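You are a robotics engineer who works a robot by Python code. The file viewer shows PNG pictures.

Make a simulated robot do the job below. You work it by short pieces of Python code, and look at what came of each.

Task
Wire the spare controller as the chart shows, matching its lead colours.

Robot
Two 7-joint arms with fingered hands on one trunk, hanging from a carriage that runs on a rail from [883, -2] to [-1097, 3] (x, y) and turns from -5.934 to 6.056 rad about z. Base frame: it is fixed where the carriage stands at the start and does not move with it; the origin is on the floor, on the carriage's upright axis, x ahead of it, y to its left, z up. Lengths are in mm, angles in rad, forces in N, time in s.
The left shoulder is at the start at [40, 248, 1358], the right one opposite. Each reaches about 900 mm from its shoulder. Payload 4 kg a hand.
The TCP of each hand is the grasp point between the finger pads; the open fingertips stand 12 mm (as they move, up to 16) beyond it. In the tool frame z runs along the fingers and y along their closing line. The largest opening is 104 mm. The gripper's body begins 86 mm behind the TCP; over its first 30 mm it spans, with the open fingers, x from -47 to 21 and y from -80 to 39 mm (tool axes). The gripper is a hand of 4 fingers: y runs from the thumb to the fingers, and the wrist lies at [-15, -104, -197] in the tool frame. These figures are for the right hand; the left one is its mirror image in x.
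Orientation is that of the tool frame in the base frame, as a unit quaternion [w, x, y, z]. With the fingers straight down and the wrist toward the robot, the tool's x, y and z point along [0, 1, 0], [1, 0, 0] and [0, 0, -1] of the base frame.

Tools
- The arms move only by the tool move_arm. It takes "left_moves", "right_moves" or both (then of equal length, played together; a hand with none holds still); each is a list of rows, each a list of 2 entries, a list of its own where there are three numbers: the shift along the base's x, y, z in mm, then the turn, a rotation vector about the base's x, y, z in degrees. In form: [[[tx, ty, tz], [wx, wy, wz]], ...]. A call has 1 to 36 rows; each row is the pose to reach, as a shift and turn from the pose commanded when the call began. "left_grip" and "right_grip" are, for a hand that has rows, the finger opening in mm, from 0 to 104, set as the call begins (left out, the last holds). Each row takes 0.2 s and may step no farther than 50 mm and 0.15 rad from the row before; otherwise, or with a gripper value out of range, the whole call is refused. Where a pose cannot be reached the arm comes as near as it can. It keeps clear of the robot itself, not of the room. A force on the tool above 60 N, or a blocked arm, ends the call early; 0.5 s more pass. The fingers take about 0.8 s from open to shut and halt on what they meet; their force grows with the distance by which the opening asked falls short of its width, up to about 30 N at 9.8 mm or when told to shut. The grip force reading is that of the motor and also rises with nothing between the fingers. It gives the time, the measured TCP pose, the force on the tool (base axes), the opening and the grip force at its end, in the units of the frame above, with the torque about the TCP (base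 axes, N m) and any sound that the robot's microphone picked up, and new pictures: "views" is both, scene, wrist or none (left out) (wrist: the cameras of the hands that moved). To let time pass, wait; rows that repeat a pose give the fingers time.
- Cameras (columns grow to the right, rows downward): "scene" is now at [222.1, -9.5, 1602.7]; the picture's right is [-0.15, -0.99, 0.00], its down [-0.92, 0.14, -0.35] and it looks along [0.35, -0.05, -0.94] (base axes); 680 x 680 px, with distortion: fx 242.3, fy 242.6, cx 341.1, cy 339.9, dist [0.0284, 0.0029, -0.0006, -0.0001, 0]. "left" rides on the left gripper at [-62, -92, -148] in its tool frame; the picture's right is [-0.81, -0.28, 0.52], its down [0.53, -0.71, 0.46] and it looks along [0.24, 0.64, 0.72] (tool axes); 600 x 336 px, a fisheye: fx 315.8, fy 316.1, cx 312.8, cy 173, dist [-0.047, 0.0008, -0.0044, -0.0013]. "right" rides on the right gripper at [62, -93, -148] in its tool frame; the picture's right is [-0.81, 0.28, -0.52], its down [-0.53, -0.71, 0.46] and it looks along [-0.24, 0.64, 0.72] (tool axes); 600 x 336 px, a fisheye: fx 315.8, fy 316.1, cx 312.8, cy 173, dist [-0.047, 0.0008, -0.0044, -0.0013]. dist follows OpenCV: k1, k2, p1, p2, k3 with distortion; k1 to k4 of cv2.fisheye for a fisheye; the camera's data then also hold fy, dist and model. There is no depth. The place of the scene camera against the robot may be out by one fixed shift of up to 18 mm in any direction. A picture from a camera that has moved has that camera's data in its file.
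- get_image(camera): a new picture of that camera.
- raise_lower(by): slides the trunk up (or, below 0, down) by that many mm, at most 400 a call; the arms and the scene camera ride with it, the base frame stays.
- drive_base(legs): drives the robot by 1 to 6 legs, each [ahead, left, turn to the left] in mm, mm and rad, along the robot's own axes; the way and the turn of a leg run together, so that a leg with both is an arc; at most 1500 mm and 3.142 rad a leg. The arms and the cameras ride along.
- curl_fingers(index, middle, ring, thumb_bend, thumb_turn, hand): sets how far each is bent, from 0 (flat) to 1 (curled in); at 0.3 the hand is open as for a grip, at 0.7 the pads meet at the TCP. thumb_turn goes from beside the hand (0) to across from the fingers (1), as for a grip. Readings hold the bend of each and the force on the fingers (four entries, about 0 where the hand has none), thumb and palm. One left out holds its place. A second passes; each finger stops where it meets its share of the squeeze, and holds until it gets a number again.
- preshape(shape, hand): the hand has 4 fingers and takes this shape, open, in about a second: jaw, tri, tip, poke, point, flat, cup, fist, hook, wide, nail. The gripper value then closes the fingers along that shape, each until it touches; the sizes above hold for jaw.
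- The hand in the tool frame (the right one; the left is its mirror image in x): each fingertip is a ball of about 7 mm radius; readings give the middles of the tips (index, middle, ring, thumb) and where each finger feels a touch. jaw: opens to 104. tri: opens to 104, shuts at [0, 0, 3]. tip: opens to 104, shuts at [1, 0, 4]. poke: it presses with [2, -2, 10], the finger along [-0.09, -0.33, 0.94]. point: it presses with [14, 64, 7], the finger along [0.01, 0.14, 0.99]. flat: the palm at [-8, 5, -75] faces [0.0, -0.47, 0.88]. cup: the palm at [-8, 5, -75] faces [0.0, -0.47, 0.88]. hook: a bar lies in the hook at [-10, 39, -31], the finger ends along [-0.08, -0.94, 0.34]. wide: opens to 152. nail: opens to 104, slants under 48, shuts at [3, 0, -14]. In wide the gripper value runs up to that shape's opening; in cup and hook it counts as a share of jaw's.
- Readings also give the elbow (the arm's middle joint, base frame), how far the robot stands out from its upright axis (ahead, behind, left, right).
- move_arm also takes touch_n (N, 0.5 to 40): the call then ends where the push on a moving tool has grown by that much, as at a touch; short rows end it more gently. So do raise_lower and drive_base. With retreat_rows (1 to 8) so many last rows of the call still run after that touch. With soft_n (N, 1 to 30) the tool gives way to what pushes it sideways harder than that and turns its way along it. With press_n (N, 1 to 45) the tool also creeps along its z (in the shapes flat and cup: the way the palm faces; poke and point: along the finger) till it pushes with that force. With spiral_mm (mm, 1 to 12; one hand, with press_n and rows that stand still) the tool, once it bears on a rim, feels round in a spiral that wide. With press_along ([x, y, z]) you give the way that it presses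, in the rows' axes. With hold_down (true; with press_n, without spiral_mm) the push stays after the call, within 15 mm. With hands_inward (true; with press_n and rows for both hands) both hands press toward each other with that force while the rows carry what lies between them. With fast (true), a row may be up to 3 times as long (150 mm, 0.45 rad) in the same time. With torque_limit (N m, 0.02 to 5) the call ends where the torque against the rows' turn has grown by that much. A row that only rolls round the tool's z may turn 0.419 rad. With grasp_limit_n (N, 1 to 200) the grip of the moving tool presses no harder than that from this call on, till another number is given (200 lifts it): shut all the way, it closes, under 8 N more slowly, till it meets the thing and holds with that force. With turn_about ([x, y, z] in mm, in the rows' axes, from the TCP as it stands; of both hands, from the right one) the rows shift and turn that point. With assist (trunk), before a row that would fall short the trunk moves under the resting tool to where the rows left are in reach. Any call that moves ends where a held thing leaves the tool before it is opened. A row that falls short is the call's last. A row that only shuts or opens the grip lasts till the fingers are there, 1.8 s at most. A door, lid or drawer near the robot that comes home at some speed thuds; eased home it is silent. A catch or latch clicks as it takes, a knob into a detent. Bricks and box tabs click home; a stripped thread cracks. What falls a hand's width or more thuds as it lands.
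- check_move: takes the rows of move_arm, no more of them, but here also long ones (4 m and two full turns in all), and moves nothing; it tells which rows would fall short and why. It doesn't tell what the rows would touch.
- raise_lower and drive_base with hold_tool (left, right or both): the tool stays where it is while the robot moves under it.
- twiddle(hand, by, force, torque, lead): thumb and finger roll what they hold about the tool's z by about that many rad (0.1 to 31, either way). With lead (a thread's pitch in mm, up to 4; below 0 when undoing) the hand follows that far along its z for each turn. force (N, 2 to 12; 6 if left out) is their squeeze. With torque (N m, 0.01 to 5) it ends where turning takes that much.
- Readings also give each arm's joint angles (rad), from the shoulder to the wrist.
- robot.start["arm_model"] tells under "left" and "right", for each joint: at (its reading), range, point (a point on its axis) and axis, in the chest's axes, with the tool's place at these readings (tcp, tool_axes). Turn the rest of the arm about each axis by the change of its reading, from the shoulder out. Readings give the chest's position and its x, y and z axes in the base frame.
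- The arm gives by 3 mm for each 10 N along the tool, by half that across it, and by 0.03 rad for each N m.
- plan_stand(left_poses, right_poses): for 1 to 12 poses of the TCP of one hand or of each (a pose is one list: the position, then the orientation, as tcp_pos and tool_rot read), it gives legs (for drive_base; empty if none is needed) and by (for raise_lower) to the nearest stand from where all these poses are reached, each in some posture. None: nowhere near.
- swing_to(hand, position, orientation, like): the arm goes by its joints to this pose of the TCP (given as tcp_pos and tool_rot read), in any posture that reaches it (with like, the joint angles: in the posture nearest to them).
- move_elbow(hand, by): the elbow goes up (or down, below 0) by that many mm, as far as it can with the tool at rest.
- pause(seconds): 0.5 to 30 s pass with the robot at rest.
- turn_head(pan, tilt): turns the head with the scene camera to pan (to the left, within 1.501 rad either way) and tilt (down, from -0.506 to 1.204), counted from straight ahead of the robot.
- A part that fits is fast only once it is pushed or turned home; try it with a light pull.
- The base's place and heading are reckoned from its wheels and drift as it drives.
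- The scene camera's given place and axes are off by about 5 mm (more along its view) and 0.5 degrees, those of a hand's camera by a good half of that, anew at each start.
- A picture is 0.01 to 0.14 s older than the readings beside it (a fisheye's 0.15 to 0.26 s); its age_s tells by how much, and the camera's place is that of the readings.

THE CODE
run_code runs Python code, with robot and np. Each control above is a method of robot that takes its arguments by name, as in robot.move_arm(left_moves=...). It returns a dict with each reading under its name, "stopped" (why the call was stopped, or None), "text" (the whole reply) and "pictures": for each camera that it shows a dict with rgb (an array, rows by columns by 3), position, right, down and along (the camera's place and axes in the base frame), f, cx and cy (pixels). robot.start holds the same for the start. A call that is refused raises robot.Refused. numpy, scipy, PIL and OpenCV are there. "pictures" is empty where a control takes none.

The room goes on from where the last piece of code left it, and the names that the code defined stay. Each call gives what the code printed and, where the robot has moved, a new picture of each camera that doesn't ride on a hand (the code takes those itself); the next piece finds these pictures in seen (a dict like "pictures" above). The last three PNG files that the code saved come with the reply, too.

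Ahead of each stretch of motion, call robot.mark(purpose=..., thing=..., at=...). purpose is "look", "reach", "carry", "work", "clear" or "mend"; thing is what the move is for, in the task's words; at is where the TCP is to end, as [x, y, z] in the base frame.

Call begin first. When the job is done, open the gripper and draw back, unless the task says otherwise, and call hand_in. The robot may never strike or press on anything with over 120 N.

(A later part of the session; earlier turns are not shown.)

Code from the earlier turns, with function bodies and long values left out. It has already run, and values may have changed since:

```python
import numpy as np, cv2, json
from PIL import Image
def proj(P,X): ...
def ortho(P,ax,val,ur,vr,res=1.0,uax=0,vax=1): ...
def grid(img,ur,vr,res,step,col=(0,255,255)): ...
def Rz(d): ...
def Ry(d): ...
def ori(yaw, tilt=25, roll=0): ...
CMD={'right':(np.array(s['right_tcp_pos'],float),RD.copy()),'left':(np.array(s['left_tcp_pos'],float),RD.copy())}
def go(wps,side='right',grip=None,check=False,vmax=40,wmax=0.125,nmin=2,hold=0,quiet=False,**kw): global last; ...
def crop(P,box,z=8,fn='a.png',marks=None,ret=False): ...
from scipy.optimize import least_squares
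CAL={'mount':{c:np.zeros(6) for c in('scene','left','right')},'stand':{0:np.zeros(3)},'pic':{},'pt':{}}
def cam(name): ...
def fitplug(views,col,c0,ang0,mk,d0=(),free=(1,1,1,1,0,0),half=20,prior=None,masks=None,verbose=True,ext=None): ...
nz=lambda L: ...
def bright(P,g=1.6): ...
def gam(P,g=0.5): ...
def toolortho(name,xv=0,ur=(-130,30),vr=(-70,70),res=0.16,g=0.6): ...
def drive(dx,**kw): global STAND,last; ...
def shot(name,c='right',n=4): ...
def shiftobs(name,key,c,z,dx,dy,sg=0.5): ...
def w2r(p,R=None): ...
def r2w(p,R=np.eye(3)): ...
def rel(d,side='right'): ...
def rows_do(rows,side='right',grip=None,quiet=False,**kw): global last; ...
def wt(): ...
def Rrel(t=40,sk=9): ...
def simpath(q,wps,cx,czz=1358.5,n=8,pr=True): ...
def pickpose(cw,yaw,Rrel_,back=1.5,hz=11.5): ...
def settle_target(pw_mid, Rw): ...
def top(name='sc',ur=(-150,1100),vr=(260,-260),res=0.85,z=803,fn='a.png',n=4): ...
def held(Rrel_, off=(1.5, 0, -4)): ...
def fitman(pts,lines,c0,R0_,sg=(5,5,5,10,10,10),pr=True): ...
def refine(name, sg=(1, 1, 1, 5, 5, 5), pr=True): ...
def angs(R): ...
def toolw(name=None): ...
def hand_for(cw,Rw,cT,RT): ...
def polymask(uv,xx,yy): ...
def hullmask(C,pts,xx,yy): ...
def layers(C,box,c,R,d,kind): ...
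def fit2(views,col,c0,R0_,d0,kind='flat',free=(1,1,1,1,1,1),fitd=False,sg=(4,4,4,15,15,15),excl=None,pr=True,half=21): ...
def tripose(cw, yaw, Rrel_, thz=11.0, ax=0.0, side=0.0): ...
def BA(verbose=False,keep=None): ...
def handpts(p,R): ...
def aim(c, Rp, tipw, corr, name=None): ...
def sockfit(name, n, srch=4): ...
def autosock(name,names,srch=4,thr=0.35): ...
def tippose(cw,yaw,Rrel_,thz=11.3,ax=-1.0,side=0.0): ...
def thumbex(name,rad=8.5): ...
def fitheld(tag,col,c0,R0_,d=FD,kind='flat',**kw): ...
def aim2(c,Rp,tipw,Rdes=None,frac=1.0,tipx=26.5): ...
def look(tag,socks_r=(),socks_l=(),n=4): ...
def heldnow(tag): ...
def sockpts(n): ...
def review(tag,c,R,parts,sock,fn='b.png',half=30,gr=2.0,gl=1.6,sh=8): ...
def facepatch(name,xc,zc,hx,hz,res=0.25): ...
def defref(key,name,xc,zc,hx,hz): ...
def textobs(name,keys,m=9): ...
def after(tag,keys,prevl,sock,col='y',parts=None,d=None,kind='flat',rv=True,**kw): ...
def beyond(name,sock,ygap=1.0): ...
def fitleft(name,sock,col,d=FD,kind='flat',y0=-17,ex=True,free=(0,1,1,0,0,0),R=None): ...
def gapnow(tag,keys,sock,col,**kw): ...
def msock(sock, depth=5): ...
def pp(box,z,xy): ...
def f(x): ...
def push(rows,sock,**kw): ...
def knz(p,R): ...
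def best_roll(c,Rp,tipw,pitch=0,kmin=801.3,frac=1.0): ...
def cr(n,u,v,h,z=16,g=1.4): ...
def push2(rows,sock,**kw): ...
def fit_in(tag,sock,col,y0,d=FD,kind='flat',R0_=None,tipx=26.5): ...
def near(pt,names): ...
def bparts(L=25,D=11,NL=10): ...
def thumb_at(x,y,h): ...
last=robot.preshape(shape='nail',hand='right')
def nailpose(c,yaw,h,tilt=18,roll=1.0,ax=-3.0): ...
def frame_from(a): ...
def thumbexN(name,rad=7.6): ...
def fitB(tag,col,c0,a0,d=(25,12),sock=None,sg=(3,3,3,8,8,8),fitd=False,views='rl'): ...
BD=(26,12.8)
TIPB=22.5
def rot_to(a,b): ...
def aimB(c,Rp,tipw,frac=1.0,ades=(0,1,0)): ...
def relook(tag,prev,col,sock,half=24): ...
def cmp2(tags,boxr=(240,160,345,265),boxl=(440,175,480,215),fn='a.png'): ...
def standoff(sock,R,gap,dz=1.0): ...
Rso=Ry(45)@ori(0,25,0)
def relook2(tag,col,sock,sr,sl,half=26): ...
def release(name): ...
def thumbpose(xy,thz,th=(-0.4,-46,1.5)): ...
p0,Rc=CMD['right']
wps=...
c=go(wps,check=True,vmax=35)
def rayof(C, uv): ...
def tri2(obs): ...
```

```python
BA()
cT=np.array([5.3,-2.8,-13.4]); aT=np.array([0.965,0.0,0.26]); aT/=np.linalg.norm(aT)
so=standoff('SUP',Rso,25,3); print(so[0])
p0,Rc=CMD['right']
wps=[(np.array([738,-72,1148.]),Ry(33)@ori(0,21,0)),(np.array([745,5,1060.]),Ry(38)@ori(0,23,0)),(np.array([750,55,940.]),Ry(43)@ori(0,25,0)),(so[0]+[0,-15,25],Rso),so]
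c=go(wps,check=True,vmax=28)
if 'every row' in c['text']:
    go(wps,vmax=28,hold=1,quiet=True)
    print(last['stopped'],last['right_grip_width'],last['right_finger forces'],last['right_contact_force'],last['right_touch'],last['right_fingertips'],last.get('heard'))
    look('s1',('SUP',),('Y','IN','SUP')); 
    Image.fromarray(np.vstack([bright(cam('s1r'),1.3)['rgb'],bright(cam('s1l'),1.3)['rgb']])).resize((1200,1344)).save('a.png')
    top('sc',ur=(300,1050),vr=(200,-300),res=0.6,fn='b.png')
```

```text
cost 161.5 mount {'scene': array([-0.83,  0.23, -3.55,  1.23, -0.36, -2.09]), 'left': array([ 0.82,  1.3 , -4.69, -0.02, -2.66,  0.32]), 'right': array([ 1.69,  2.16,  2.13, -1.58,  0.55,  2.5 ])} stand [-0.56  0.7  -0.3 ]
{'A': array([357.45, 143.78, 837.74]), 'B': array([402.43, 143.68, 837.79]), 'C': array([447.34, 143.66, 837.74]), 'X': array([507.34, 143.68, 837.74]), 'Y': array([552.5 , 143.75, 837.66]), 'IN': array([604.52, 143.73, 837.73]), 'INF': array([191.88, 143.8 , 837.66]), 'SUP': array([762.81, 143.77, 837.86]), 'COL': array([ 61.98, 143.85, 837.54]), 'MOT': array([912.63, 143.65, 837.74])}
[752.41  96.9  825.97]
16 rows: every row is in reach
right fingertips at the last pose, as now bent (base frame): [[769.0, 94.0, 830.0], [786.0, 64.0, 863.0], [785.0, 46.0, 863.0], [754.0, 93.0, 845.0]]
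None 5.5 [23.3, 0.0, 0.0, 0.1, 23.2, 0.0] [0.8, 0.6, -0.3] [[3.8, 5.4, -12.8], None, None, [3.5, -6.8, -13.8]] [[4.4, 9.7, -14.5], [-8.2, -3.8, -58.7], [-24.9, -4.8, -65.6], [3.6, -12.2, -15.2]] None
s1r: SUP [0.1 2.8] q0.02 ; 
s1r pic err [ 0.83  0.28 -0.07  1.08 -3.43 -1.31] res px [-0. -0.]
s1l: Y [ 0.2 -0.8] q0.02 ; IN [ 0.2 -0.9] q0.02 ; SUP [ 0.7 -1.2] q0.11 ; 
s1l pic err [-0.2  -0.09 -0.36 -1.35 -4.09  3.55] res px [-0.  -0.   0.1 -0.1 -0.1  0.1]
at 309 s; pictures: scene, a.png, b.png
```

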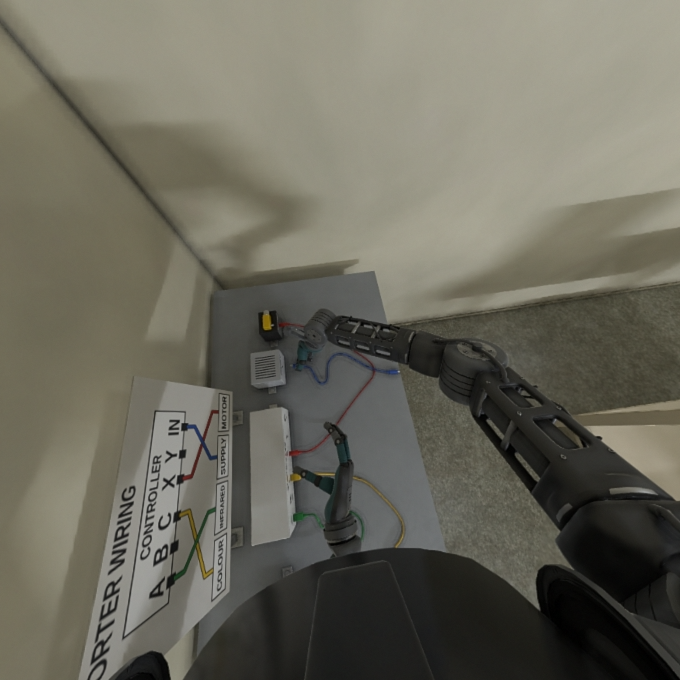

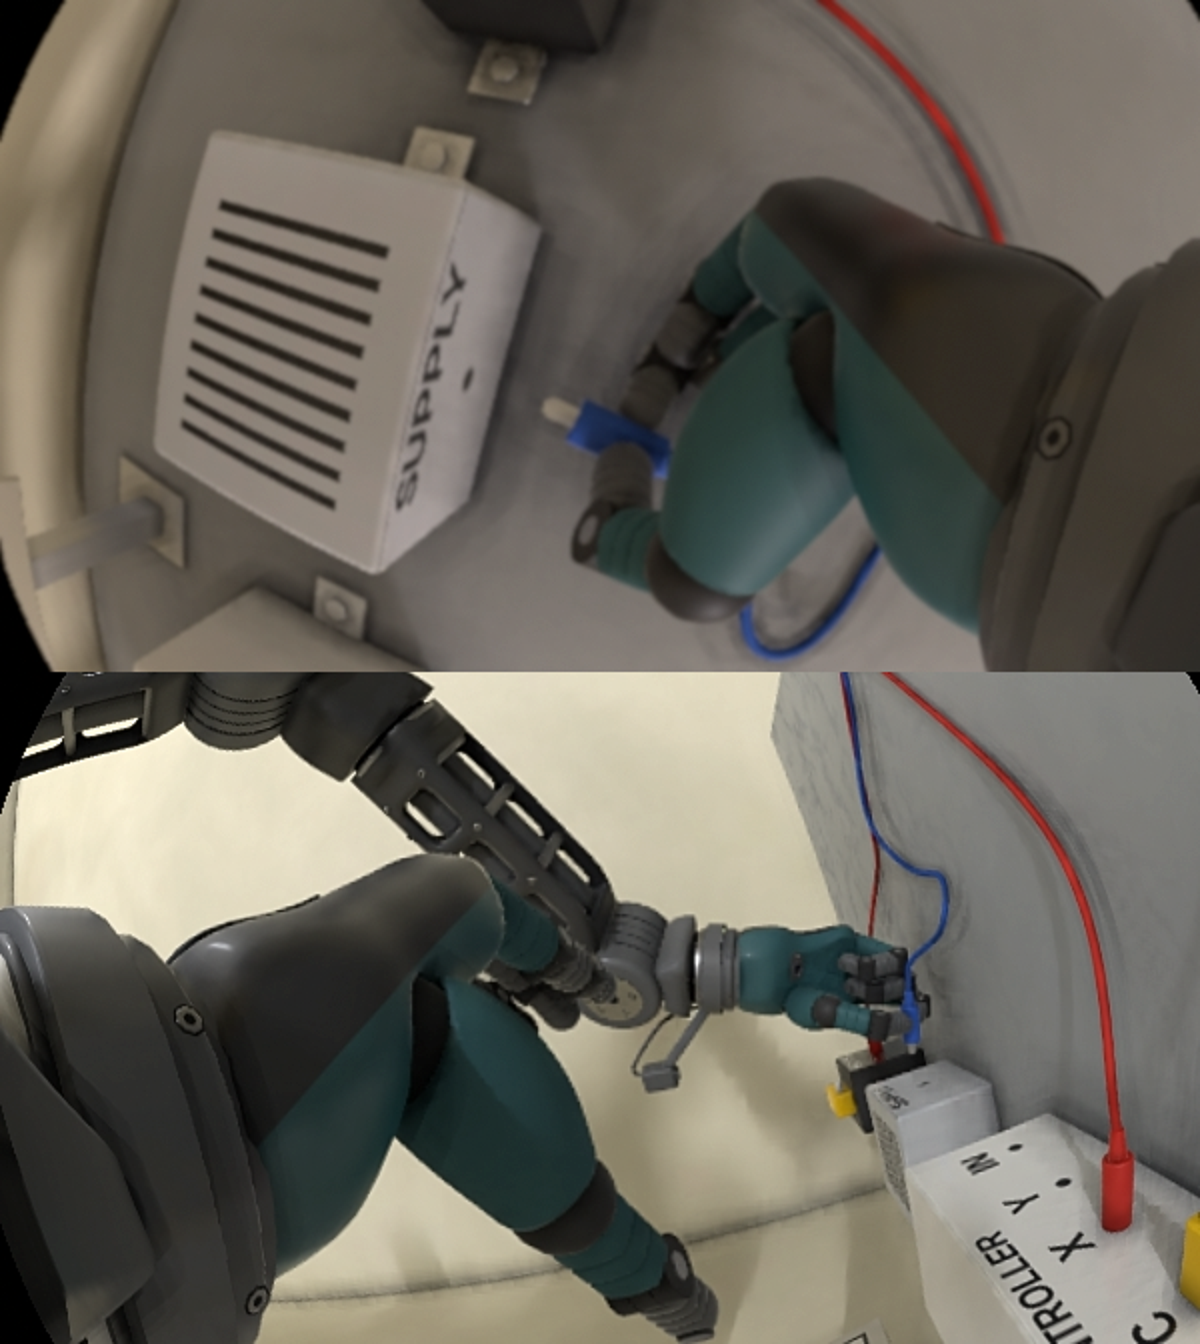

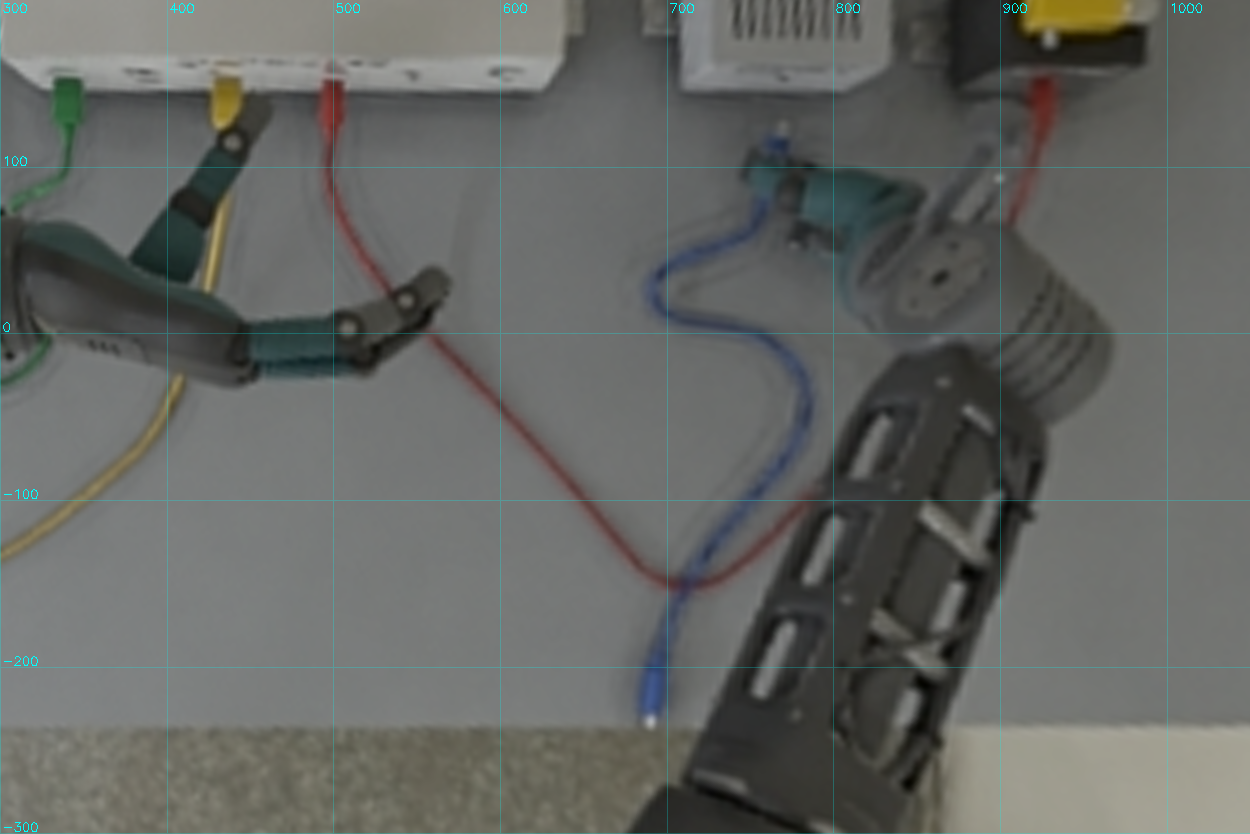

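```python
p,R=toolw('s1r'); c,Rp=fitB('s1','b',p+R@cT,R@aT,BD,None)
print('c',c,'axis',Rp[:,0],'tip rel',c+Rp[:,0]*TIPB-CAL['pt']['SUP'],'in hand',R.T@(c-p),R.T@Rp[:,0])
review('s1',c,Rp,bparts(*BD,9.5),'SUP',half=36,sh=18,gr=1.8,gl=1.5)
defref('SUPt','s1r',763,864,38,8)
```

```text
c [759.36  98.22 838.32] axis [0.19 0.97 0.13] tip rel [  0.89 -23.66   3.34] in hand [  5.38  -3.9  -14.2 ] [0.98 0.05 0.21]
at 309 s; pictures: b.png
```

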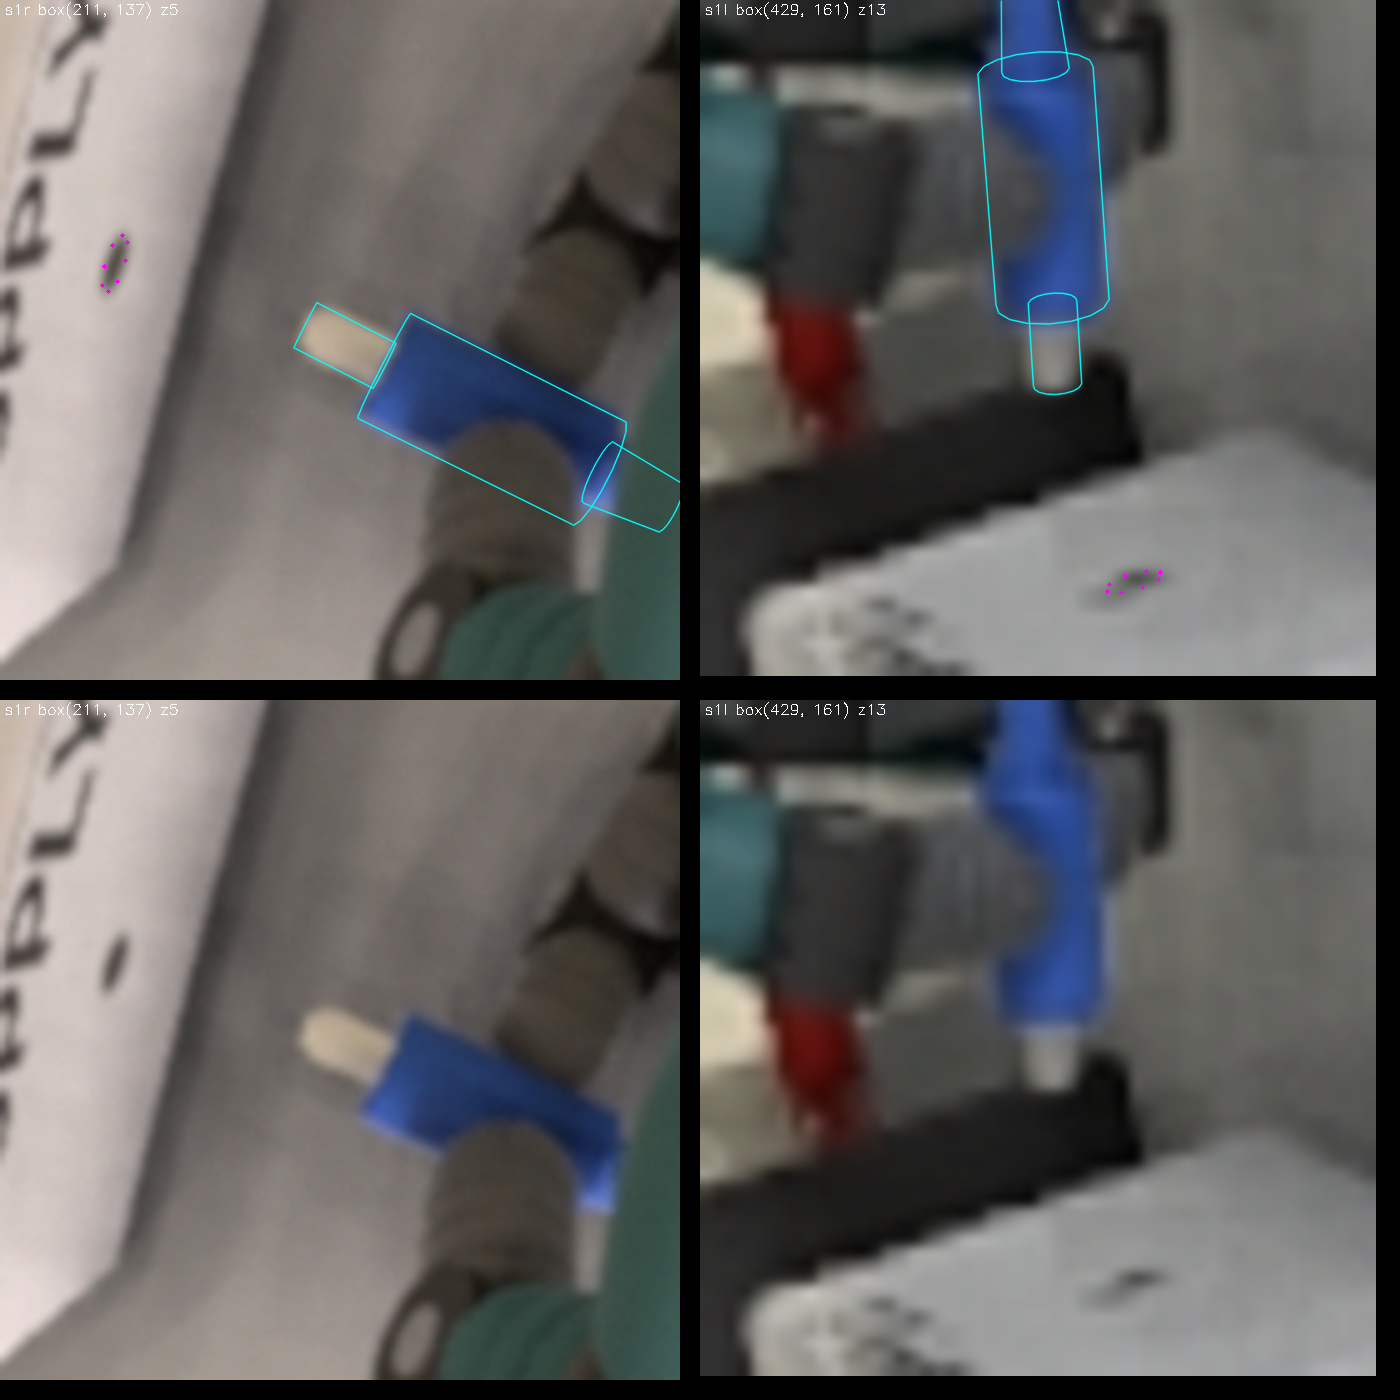

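```python
cT=R.T@(c-p); aT=R.T@Rp[:,0]
w=aimB(c,Rp,CAL['pt']['SUP']+[0.3,-3.5,0],frac=0.9)
print(w[0],CMD['right'][0])
go([w],vmax=7,wmax=0.05,hold=1,quiet=True)
print(last['stopped'],last['right_contact_force'],last['right_finger forces'],last['right_tcp_pos'])
look('s2',('SUP',),('Y','IN','SUP'))
textobs('s2r',['SUPt'],m=9)
p,R=toolw('s2r'); c,Rp=fitB('s2','b',p+R@cT,R@aT,BD,'SUP')
print('c',c,'axis',Rp[:,0],'tip rel',c+Rp[:,0]*TIPB-CAL['pt']['SUP'],'in hand',R.T@(c-p),R.T@Rp[:,0])
review('s2',c,Rp,bparts(*BD,9.5),'SUP',half=26,sh=14,gr=1.8,gl=1.5)
```

```text
[756.16 113.67 825.52] [752.41  96.9  825.97]
None [-0.3, -0.3, -1.7] [23.4, 0.1, 0.1, 0.0, 23.0, 0.0] [757.5, 114.0, 825.5]
s2r: SUP [-0.5  3.1] q0.28 ; 
s2r pic err [ 0.92  0.28 -0.18  1.14 -3.93 -0.47] res px [ 0. -0.]
s2l: Y [ 0.4 -0.4] q0.02 ; IN [ 0.4 -0.5] q0.03 ; SUP [ 1. -1.] q0.09 ; 
s2l pic err [-0.19 -0.23 -0.45 -2.05 -5.23  3.12] res px [-0.  -0.   0.2 -0.1 -0.2  0.1]
s2r SUPt [3.25 0.   8.75] ncc 0.37 REJ; 
c [764.05 117.01 838.76] axis [0.03 1.   0.04] tip rel [ 1.81 -4.28  1.8 ] in hand [  5.27  -3.83 -14.11] [0.98 0.03 0.18]
at 310 s; pictures: scene, b.png
```

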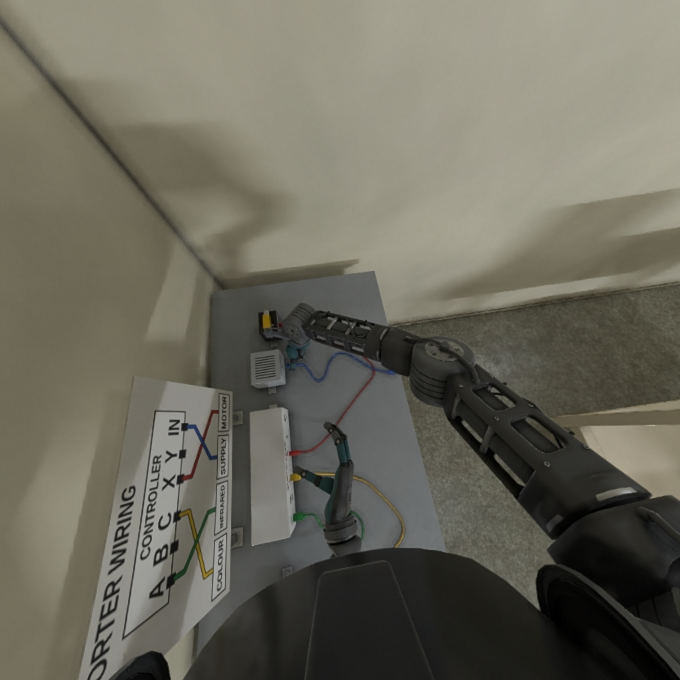

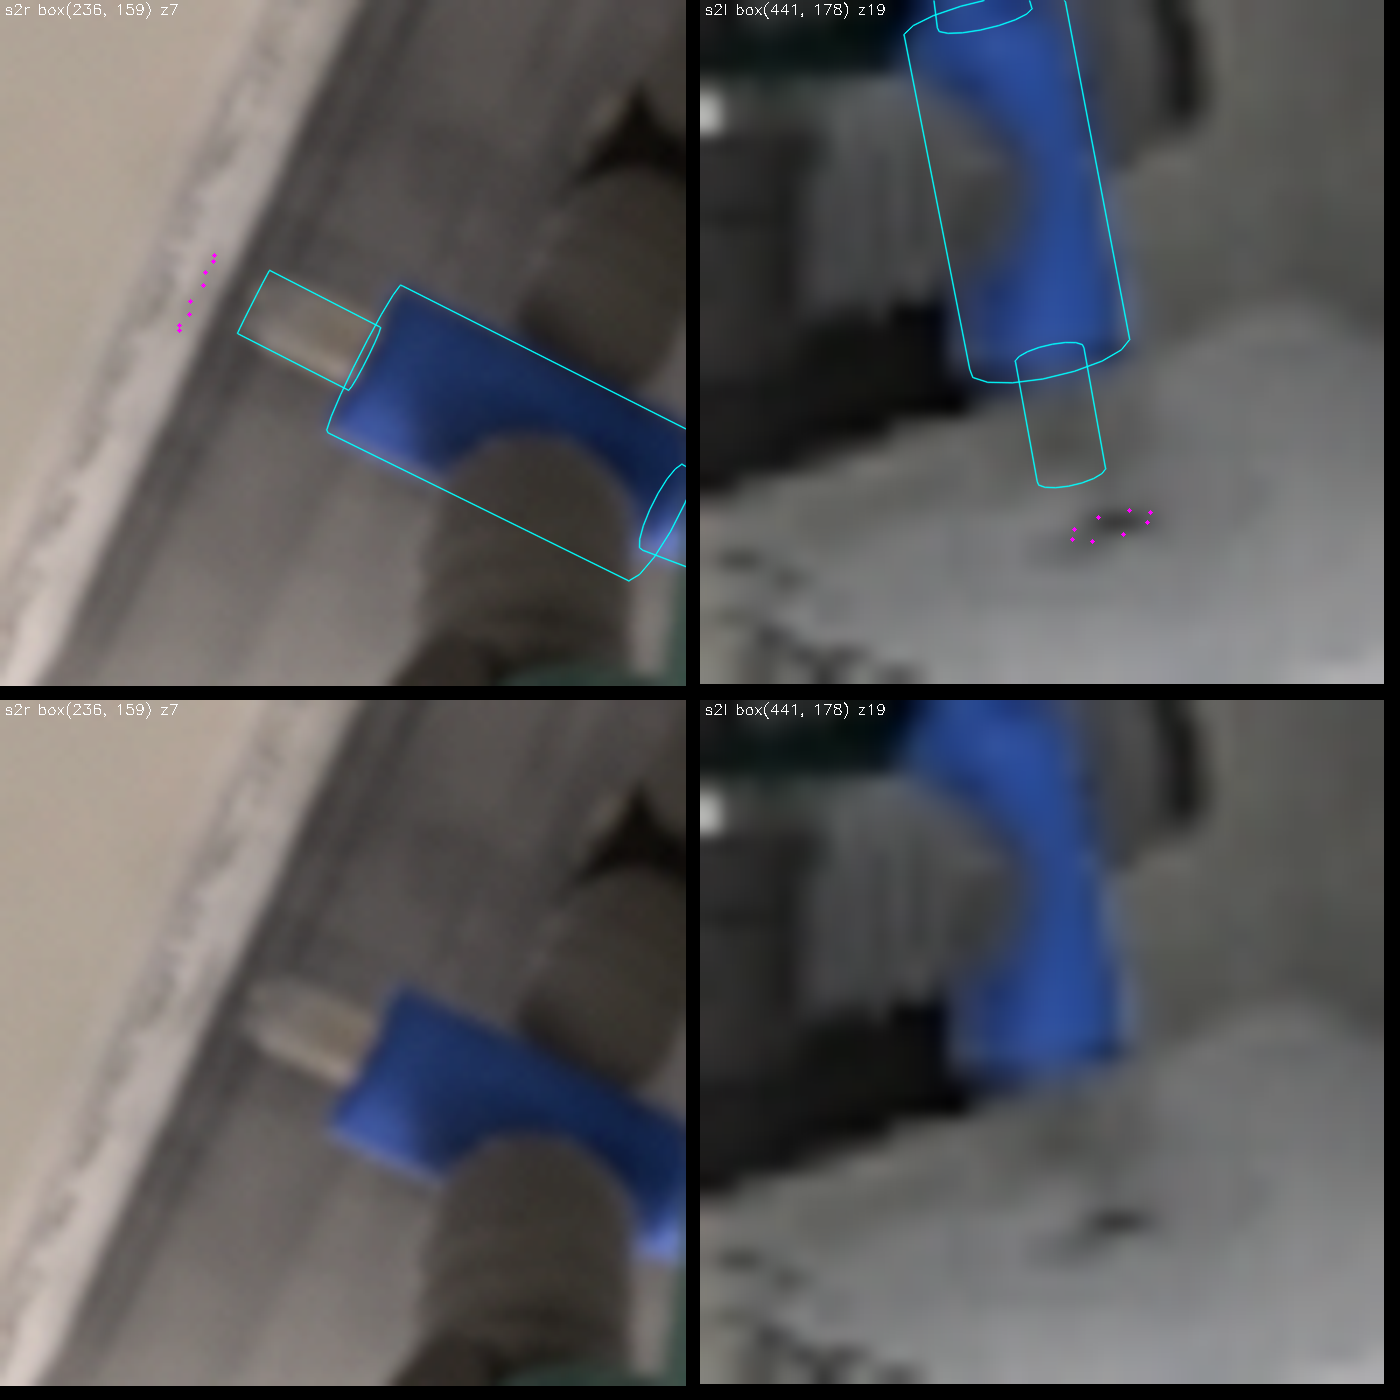

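```python
def toppatch(n,z,ur,vr,res=0.25): return cv2.cvtColor(ortho(cam(n),2,z,ur,vr,res),cv2.COLOR_RGB2GRAY).astype(np.float32)
def topshift(n0,n1,z,ur,vr,m=5):
    T_=toppatch(n0,z,ur,vr); I=toppatch(n1,z,(ur[0]-m,ur[1]+m),(vr[0]+m,vr[1]-m))
    cc=cv2.matchTemplate(I,T_,cv2.TM_CCOEFF_NORMED); j,i=np.unravel_index(cc.argmax(),cc.shape)
    return np.array([i*0.25-m,-(j*0.25-m)]),cc.max()
for z in(872,876,880,884): print(z,topshift('s1r','s2r',z,(720,806),(230,150)))
print(cam('s1r')['position'],cam('s2r')['position'])
Image.fromarray(np.hstack([grid(ortho(bright(cam(n),1.5),2,878,(700,830),(240,120),0.2),(700,830),(240,120),0.2,20) for n in('s1r','s2r')])).save('a.png')
```

```text
872 (array([ 0.25, -0.75]), np.float32(0.97618717))
876 (array([0.25, 0.5 ]), np.float32(0.979174))
880 (array([0.25, 2.  ]), np.float32(0.97431594))
884 (array([0.5, 3.5]), np.float32(0.97702163))
[ 798.13   88.88 1004.15] [ 801.85  134.46 1004.31]
at 310 s; pictures: a.png
```

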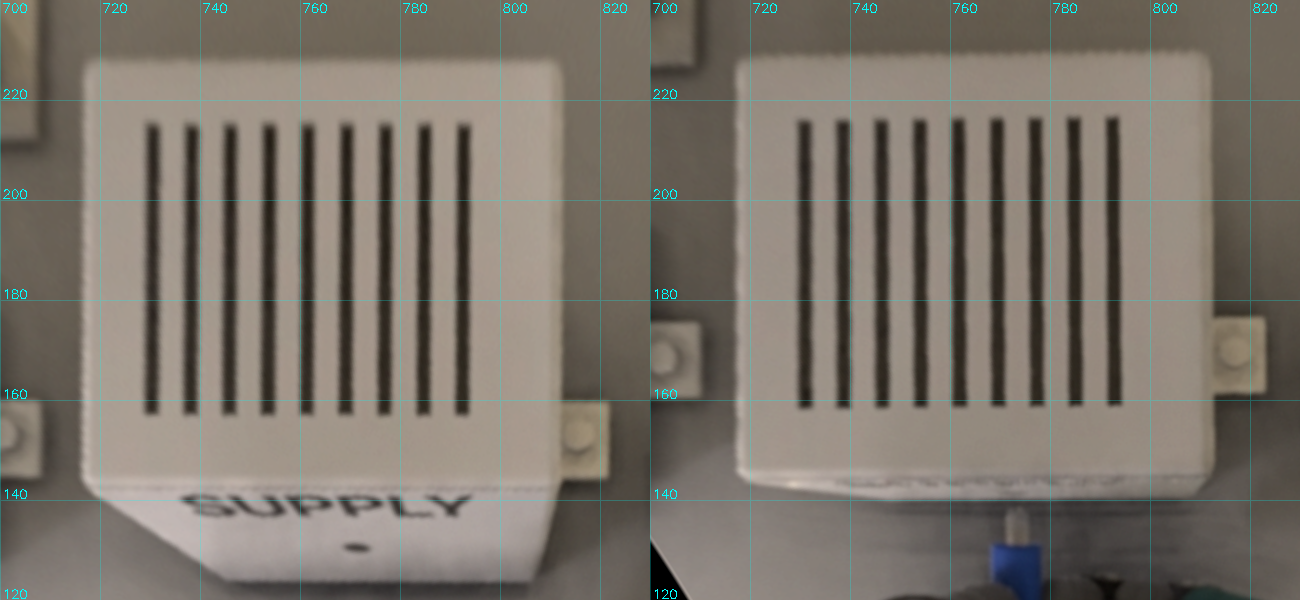

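```python
robot.mark(purpose='work',thing='blue plug into SUPPLY',at=[756.,128.,824.])
push([(-0.9,0.8,-1.1),(-1.2,2.0,-1.5),(-1.2,3.3,-1.5),(-1.2,4.6,-1.5),(-1.2,6.0,-1.4),(-1.3,7.4,-1.2),(-1.5,8.8,-0.9),(-1.5,8.8,-0.9),(-1.5,8.8,-0.9)],'SUP')
look('s3',(),('Y','IN')); CAL['pic']['s3r']=CAL['pic']['s2r'].copy()
sh_,cc=topshift('s1r','s3r',874.5,(720,806),(185,150)); print(sh_,cc)
CAL['pic']['s3r'][:2]-=sh_
print(topshift('s1r','s3r',874.5,(720,806),(185,150)))
p,R=toolw('s3r'); c,Rp=fitB('s3','b',p+R@cT,R@aT,BD,'SUP')
print('c',c,'axis',Rp[:,0],'tip rel',c+Rp[:,0]*TIPB-CAL['pt']['SUP'],'in hand',R.T@(c-p),R.T@Rp[:,0])
review('s3',c,Rp,bparts(*BD,9.5),'SUP',half=26,sh=12,gr=1.8,gl=1.5)
```

```text
stopped None | heard None | tcp [755.6, 120.4, 824.4] cmd [754.66 122.47 824.62] F [1.0, -3.7, -0.4] [0.23, -2.75, 0.5] fing [27.1, 0.0, 0.0, 0.2, 26.7, 0.0] [4.4, 9.7, -14.5] [3.6, -11.9, -15.7]
F on plug [-0.23  2.75 -0.5 ] M about nose [ 41. -21. -18.]
s3l: Y [ 0.3 -1. ] q0.03 ; IN [ 0.2 -1. ] q0.03 ; 
s3l pic err [-0.02  0.24  0.16  1.15 -0.71  1.72] res px [-0. -0.  0.  0.]
[ 1.   -0.75] 0.95081013
(array([ 0., -0.]), np.float32(0.950802))
c [762.33 123.78 835.84] axis [0.01 1.   0.09] tip rel [-0.25  2.42 -0.07] in hand [  4.99  -4.48 -15.55] [ 0.99 -0.02  0.16]
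at 312 s; pictures: scene, b.png
```

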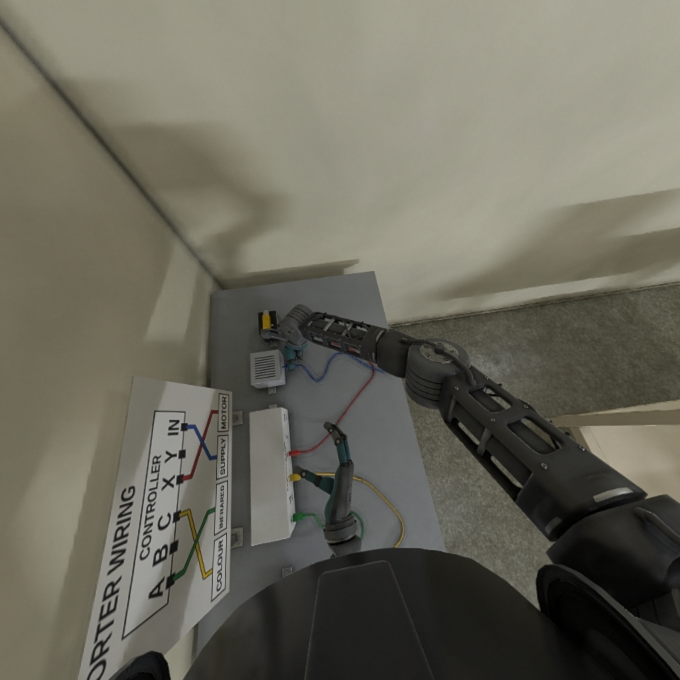

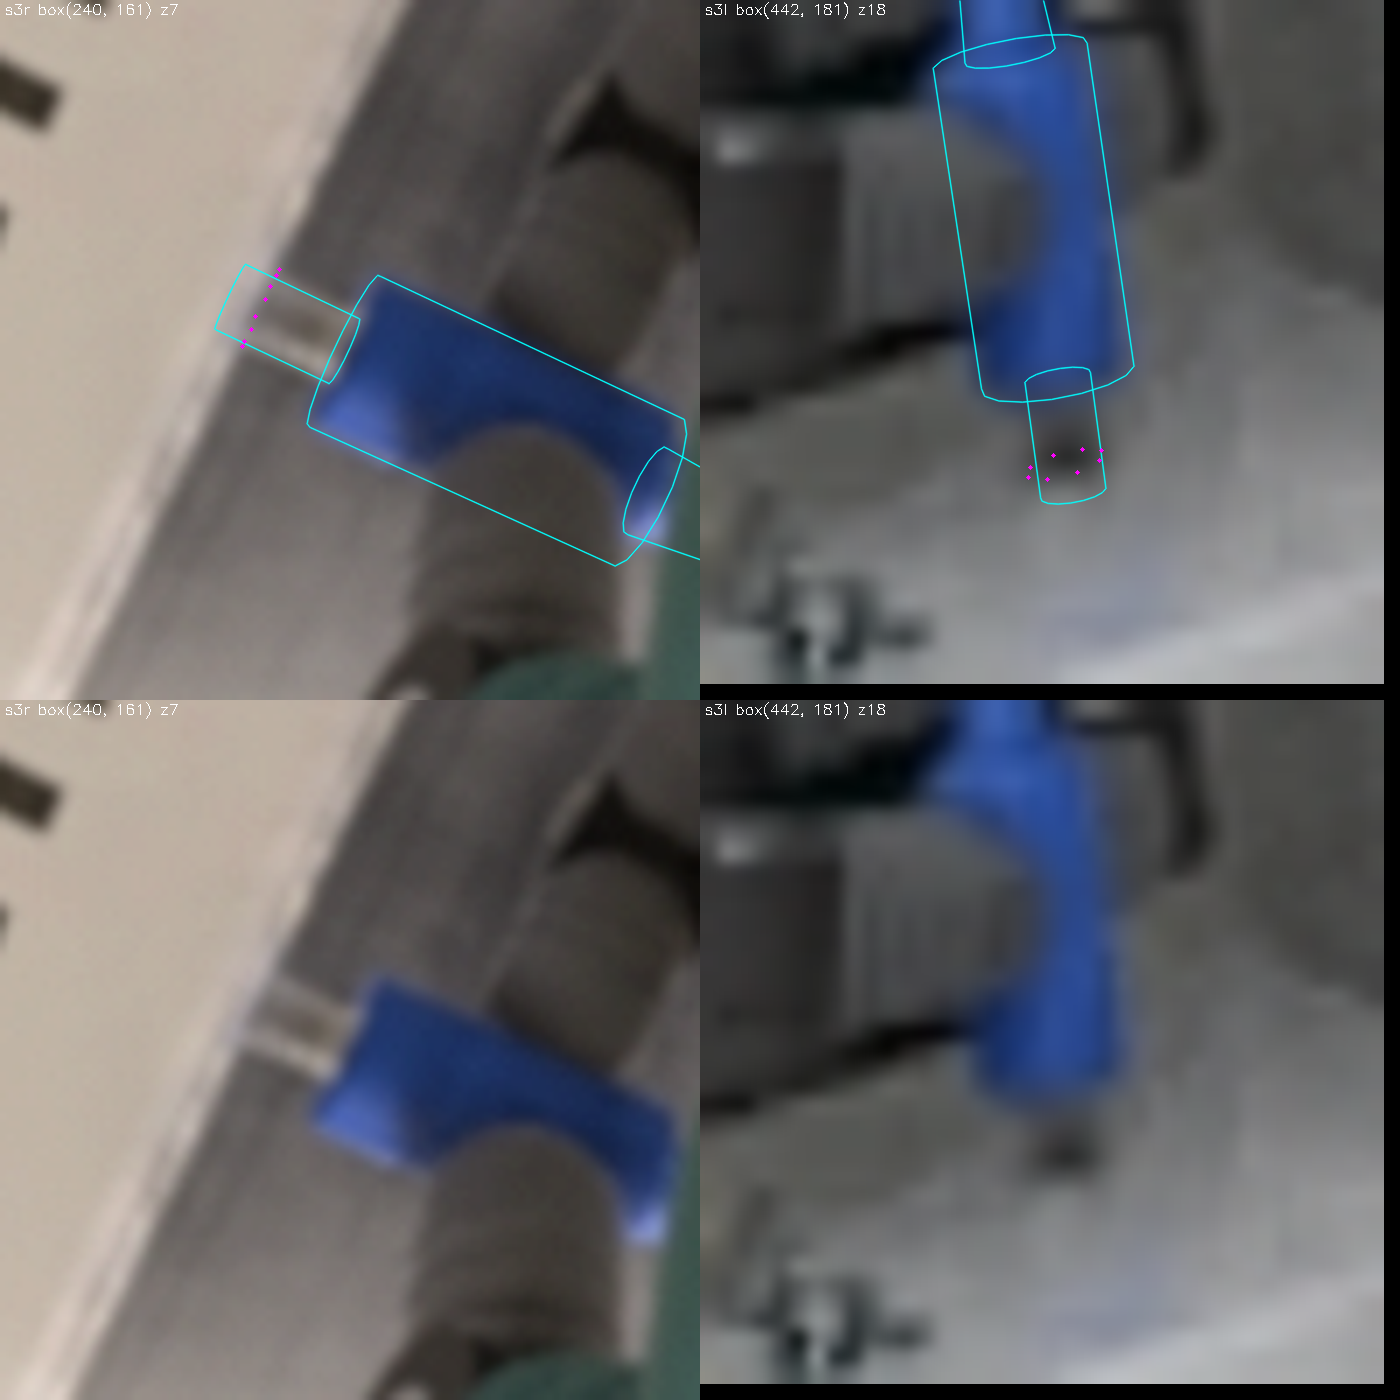

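```python
push([(-0.15,1.4,0.4),(-0.3,2.8,0.8),(-0.5,4.2,1.1),(-0.7,5.6,1.4),(-0.9,7.0,1.7),(-1.1,8.6,2.0),(-1.1,8.6,2.0),(-1.1,8.6,2.0)],'SUP')
print(last['right_touch'])
shot('s4r','right',3); shot('s4l','left',3); BL=(440,175,480,215); cmp2(['s2','s3','s4'],boxl=BL)
```

```text
stopped None | heard None | tcp [755.4, 122.7, 824.0] cmd [753.56 131.07 826.62] F [1.5, -9.7, -1.7] [1.69, -9.07, -2.17] fing [28.1, 0.0, 0.1, 0.0, 26.0, 0.0] [4.4, 9.7, -14.5] [2.1, -11.0, -15.3]
F on plug [-1.69  9.07  2.17] M about nose [ 50.  31. -25.]
[[2.9, 4.5, -12.3], None, None, [1.7, -7.0, -13.7]]
at 314 s; pictures: scene, a.png
```

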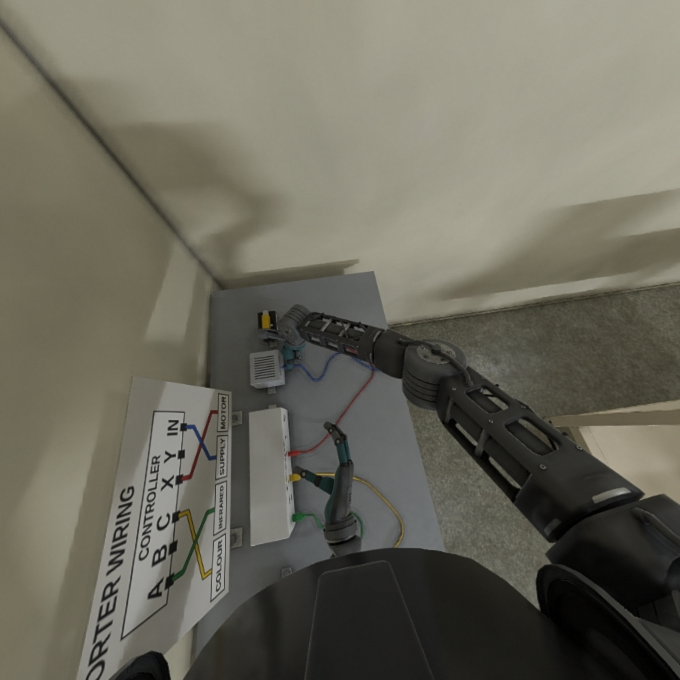

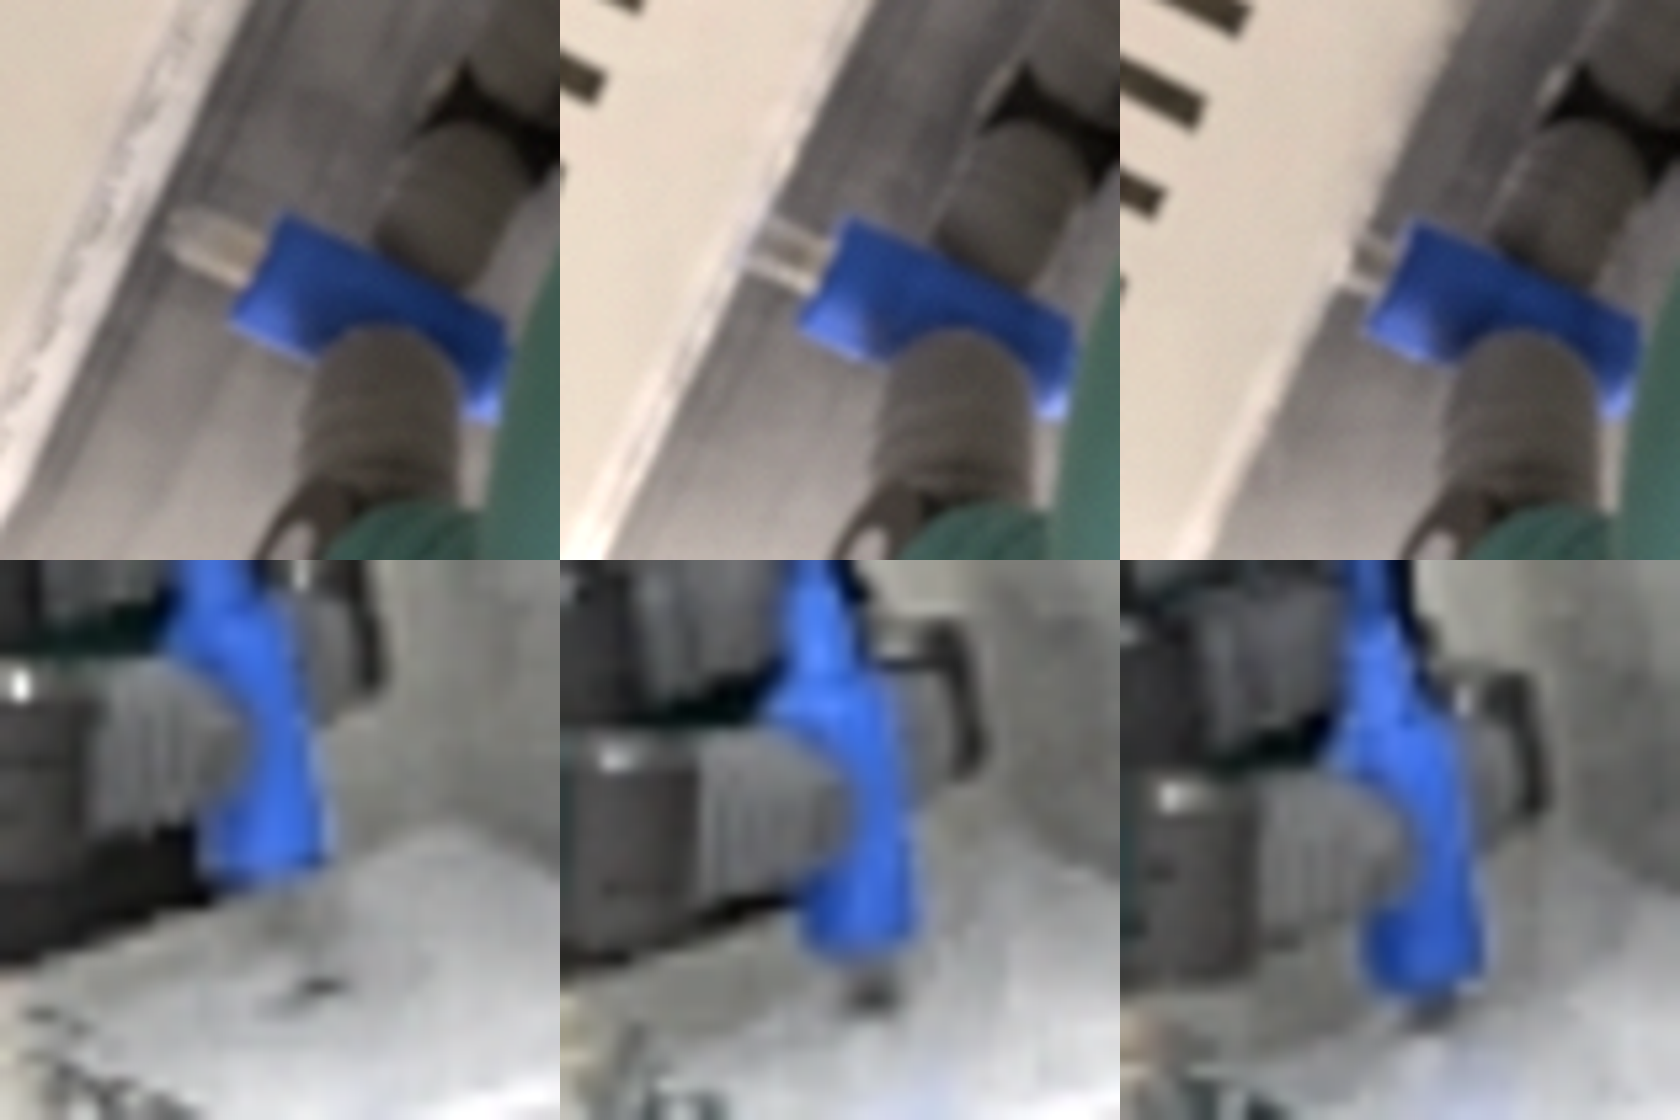

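```python
push([(0.1,1.4,0.1),(0.1,2.8,0.3),(0.1,4.2,0.5),(0,5.6,0.7),(-0.1,7.0,0.9),(-0.1,7.0,0.9),(-0.1,7.0,0.9)],'SUP')
print(last['right_touch'])
shot('s5r','right',3); shot('s5l','left',3); cmp2(['s3','s4','s5'],boxl=BL)
```

```text
stopped None | heard snap | tcp [757.2, 128.5, 825.9] cmd [753.46 138.07 827.52] F [1.0, -12.1, -1.6] [1.27, -14.26, -1.22] fing [28.6, 0.1, 0.0, 0.0, 27.6, 0.0] [4.4, 9.7, -14.5] [0.8, -10.9, -15.2]
F on plug [-1.27 14.26  1.22] M about nose [ 87. -57. -13.]
[[2.7, 5.1, -12.6], None, None, [2.2, -7.1, -12.8]]
at 315 s; pictures: scene, a.png
```

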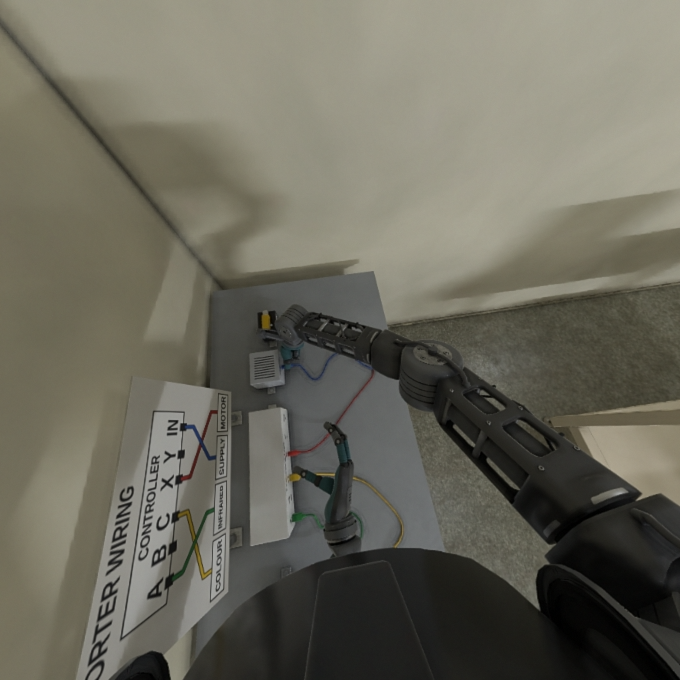

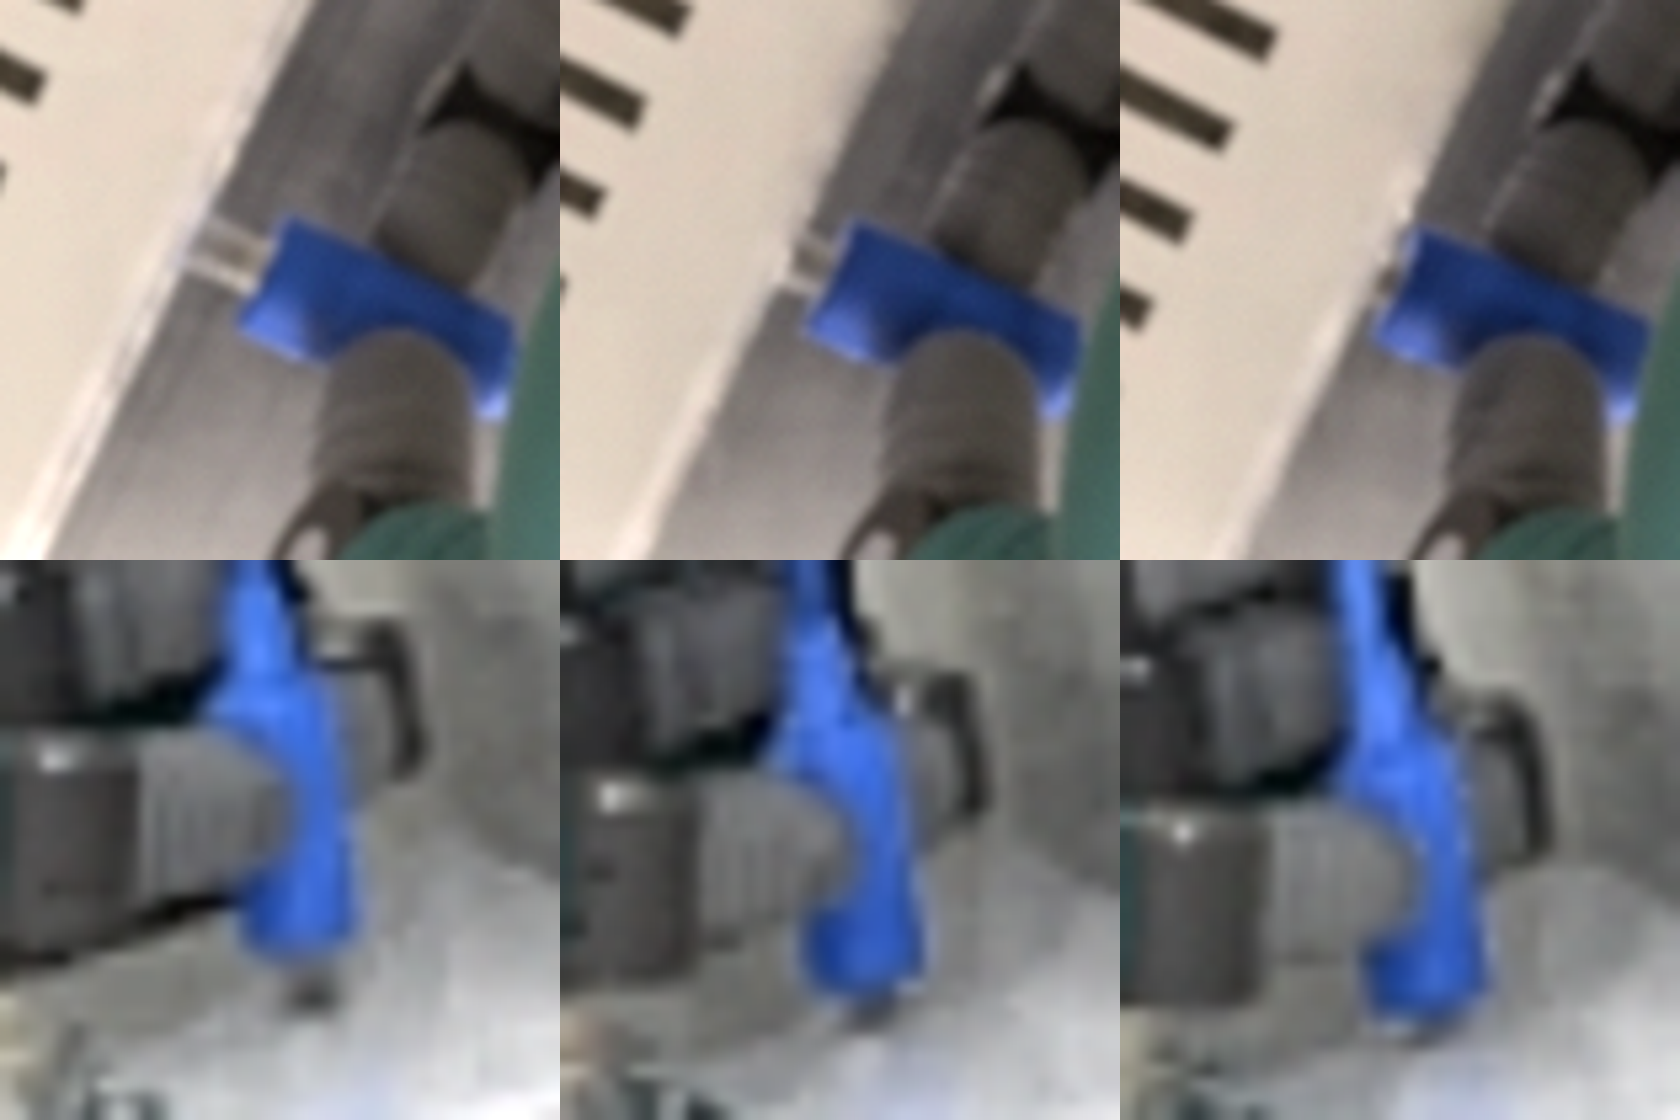

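```python
shot('s6r','right',3); shot('s6l','left',3); cmp2(['s4','s5','s6'],boxl=BL)
r=robot.get_image(camera='right'); print({k:r[k] for k in r if k in('time','right_tcp_pos','right_contact_force','heard','right_finger forces')}, r['pictures']['right'].get('age_s'))
```

```text
{} 0.183
at 315 s; pictures: a.png
```

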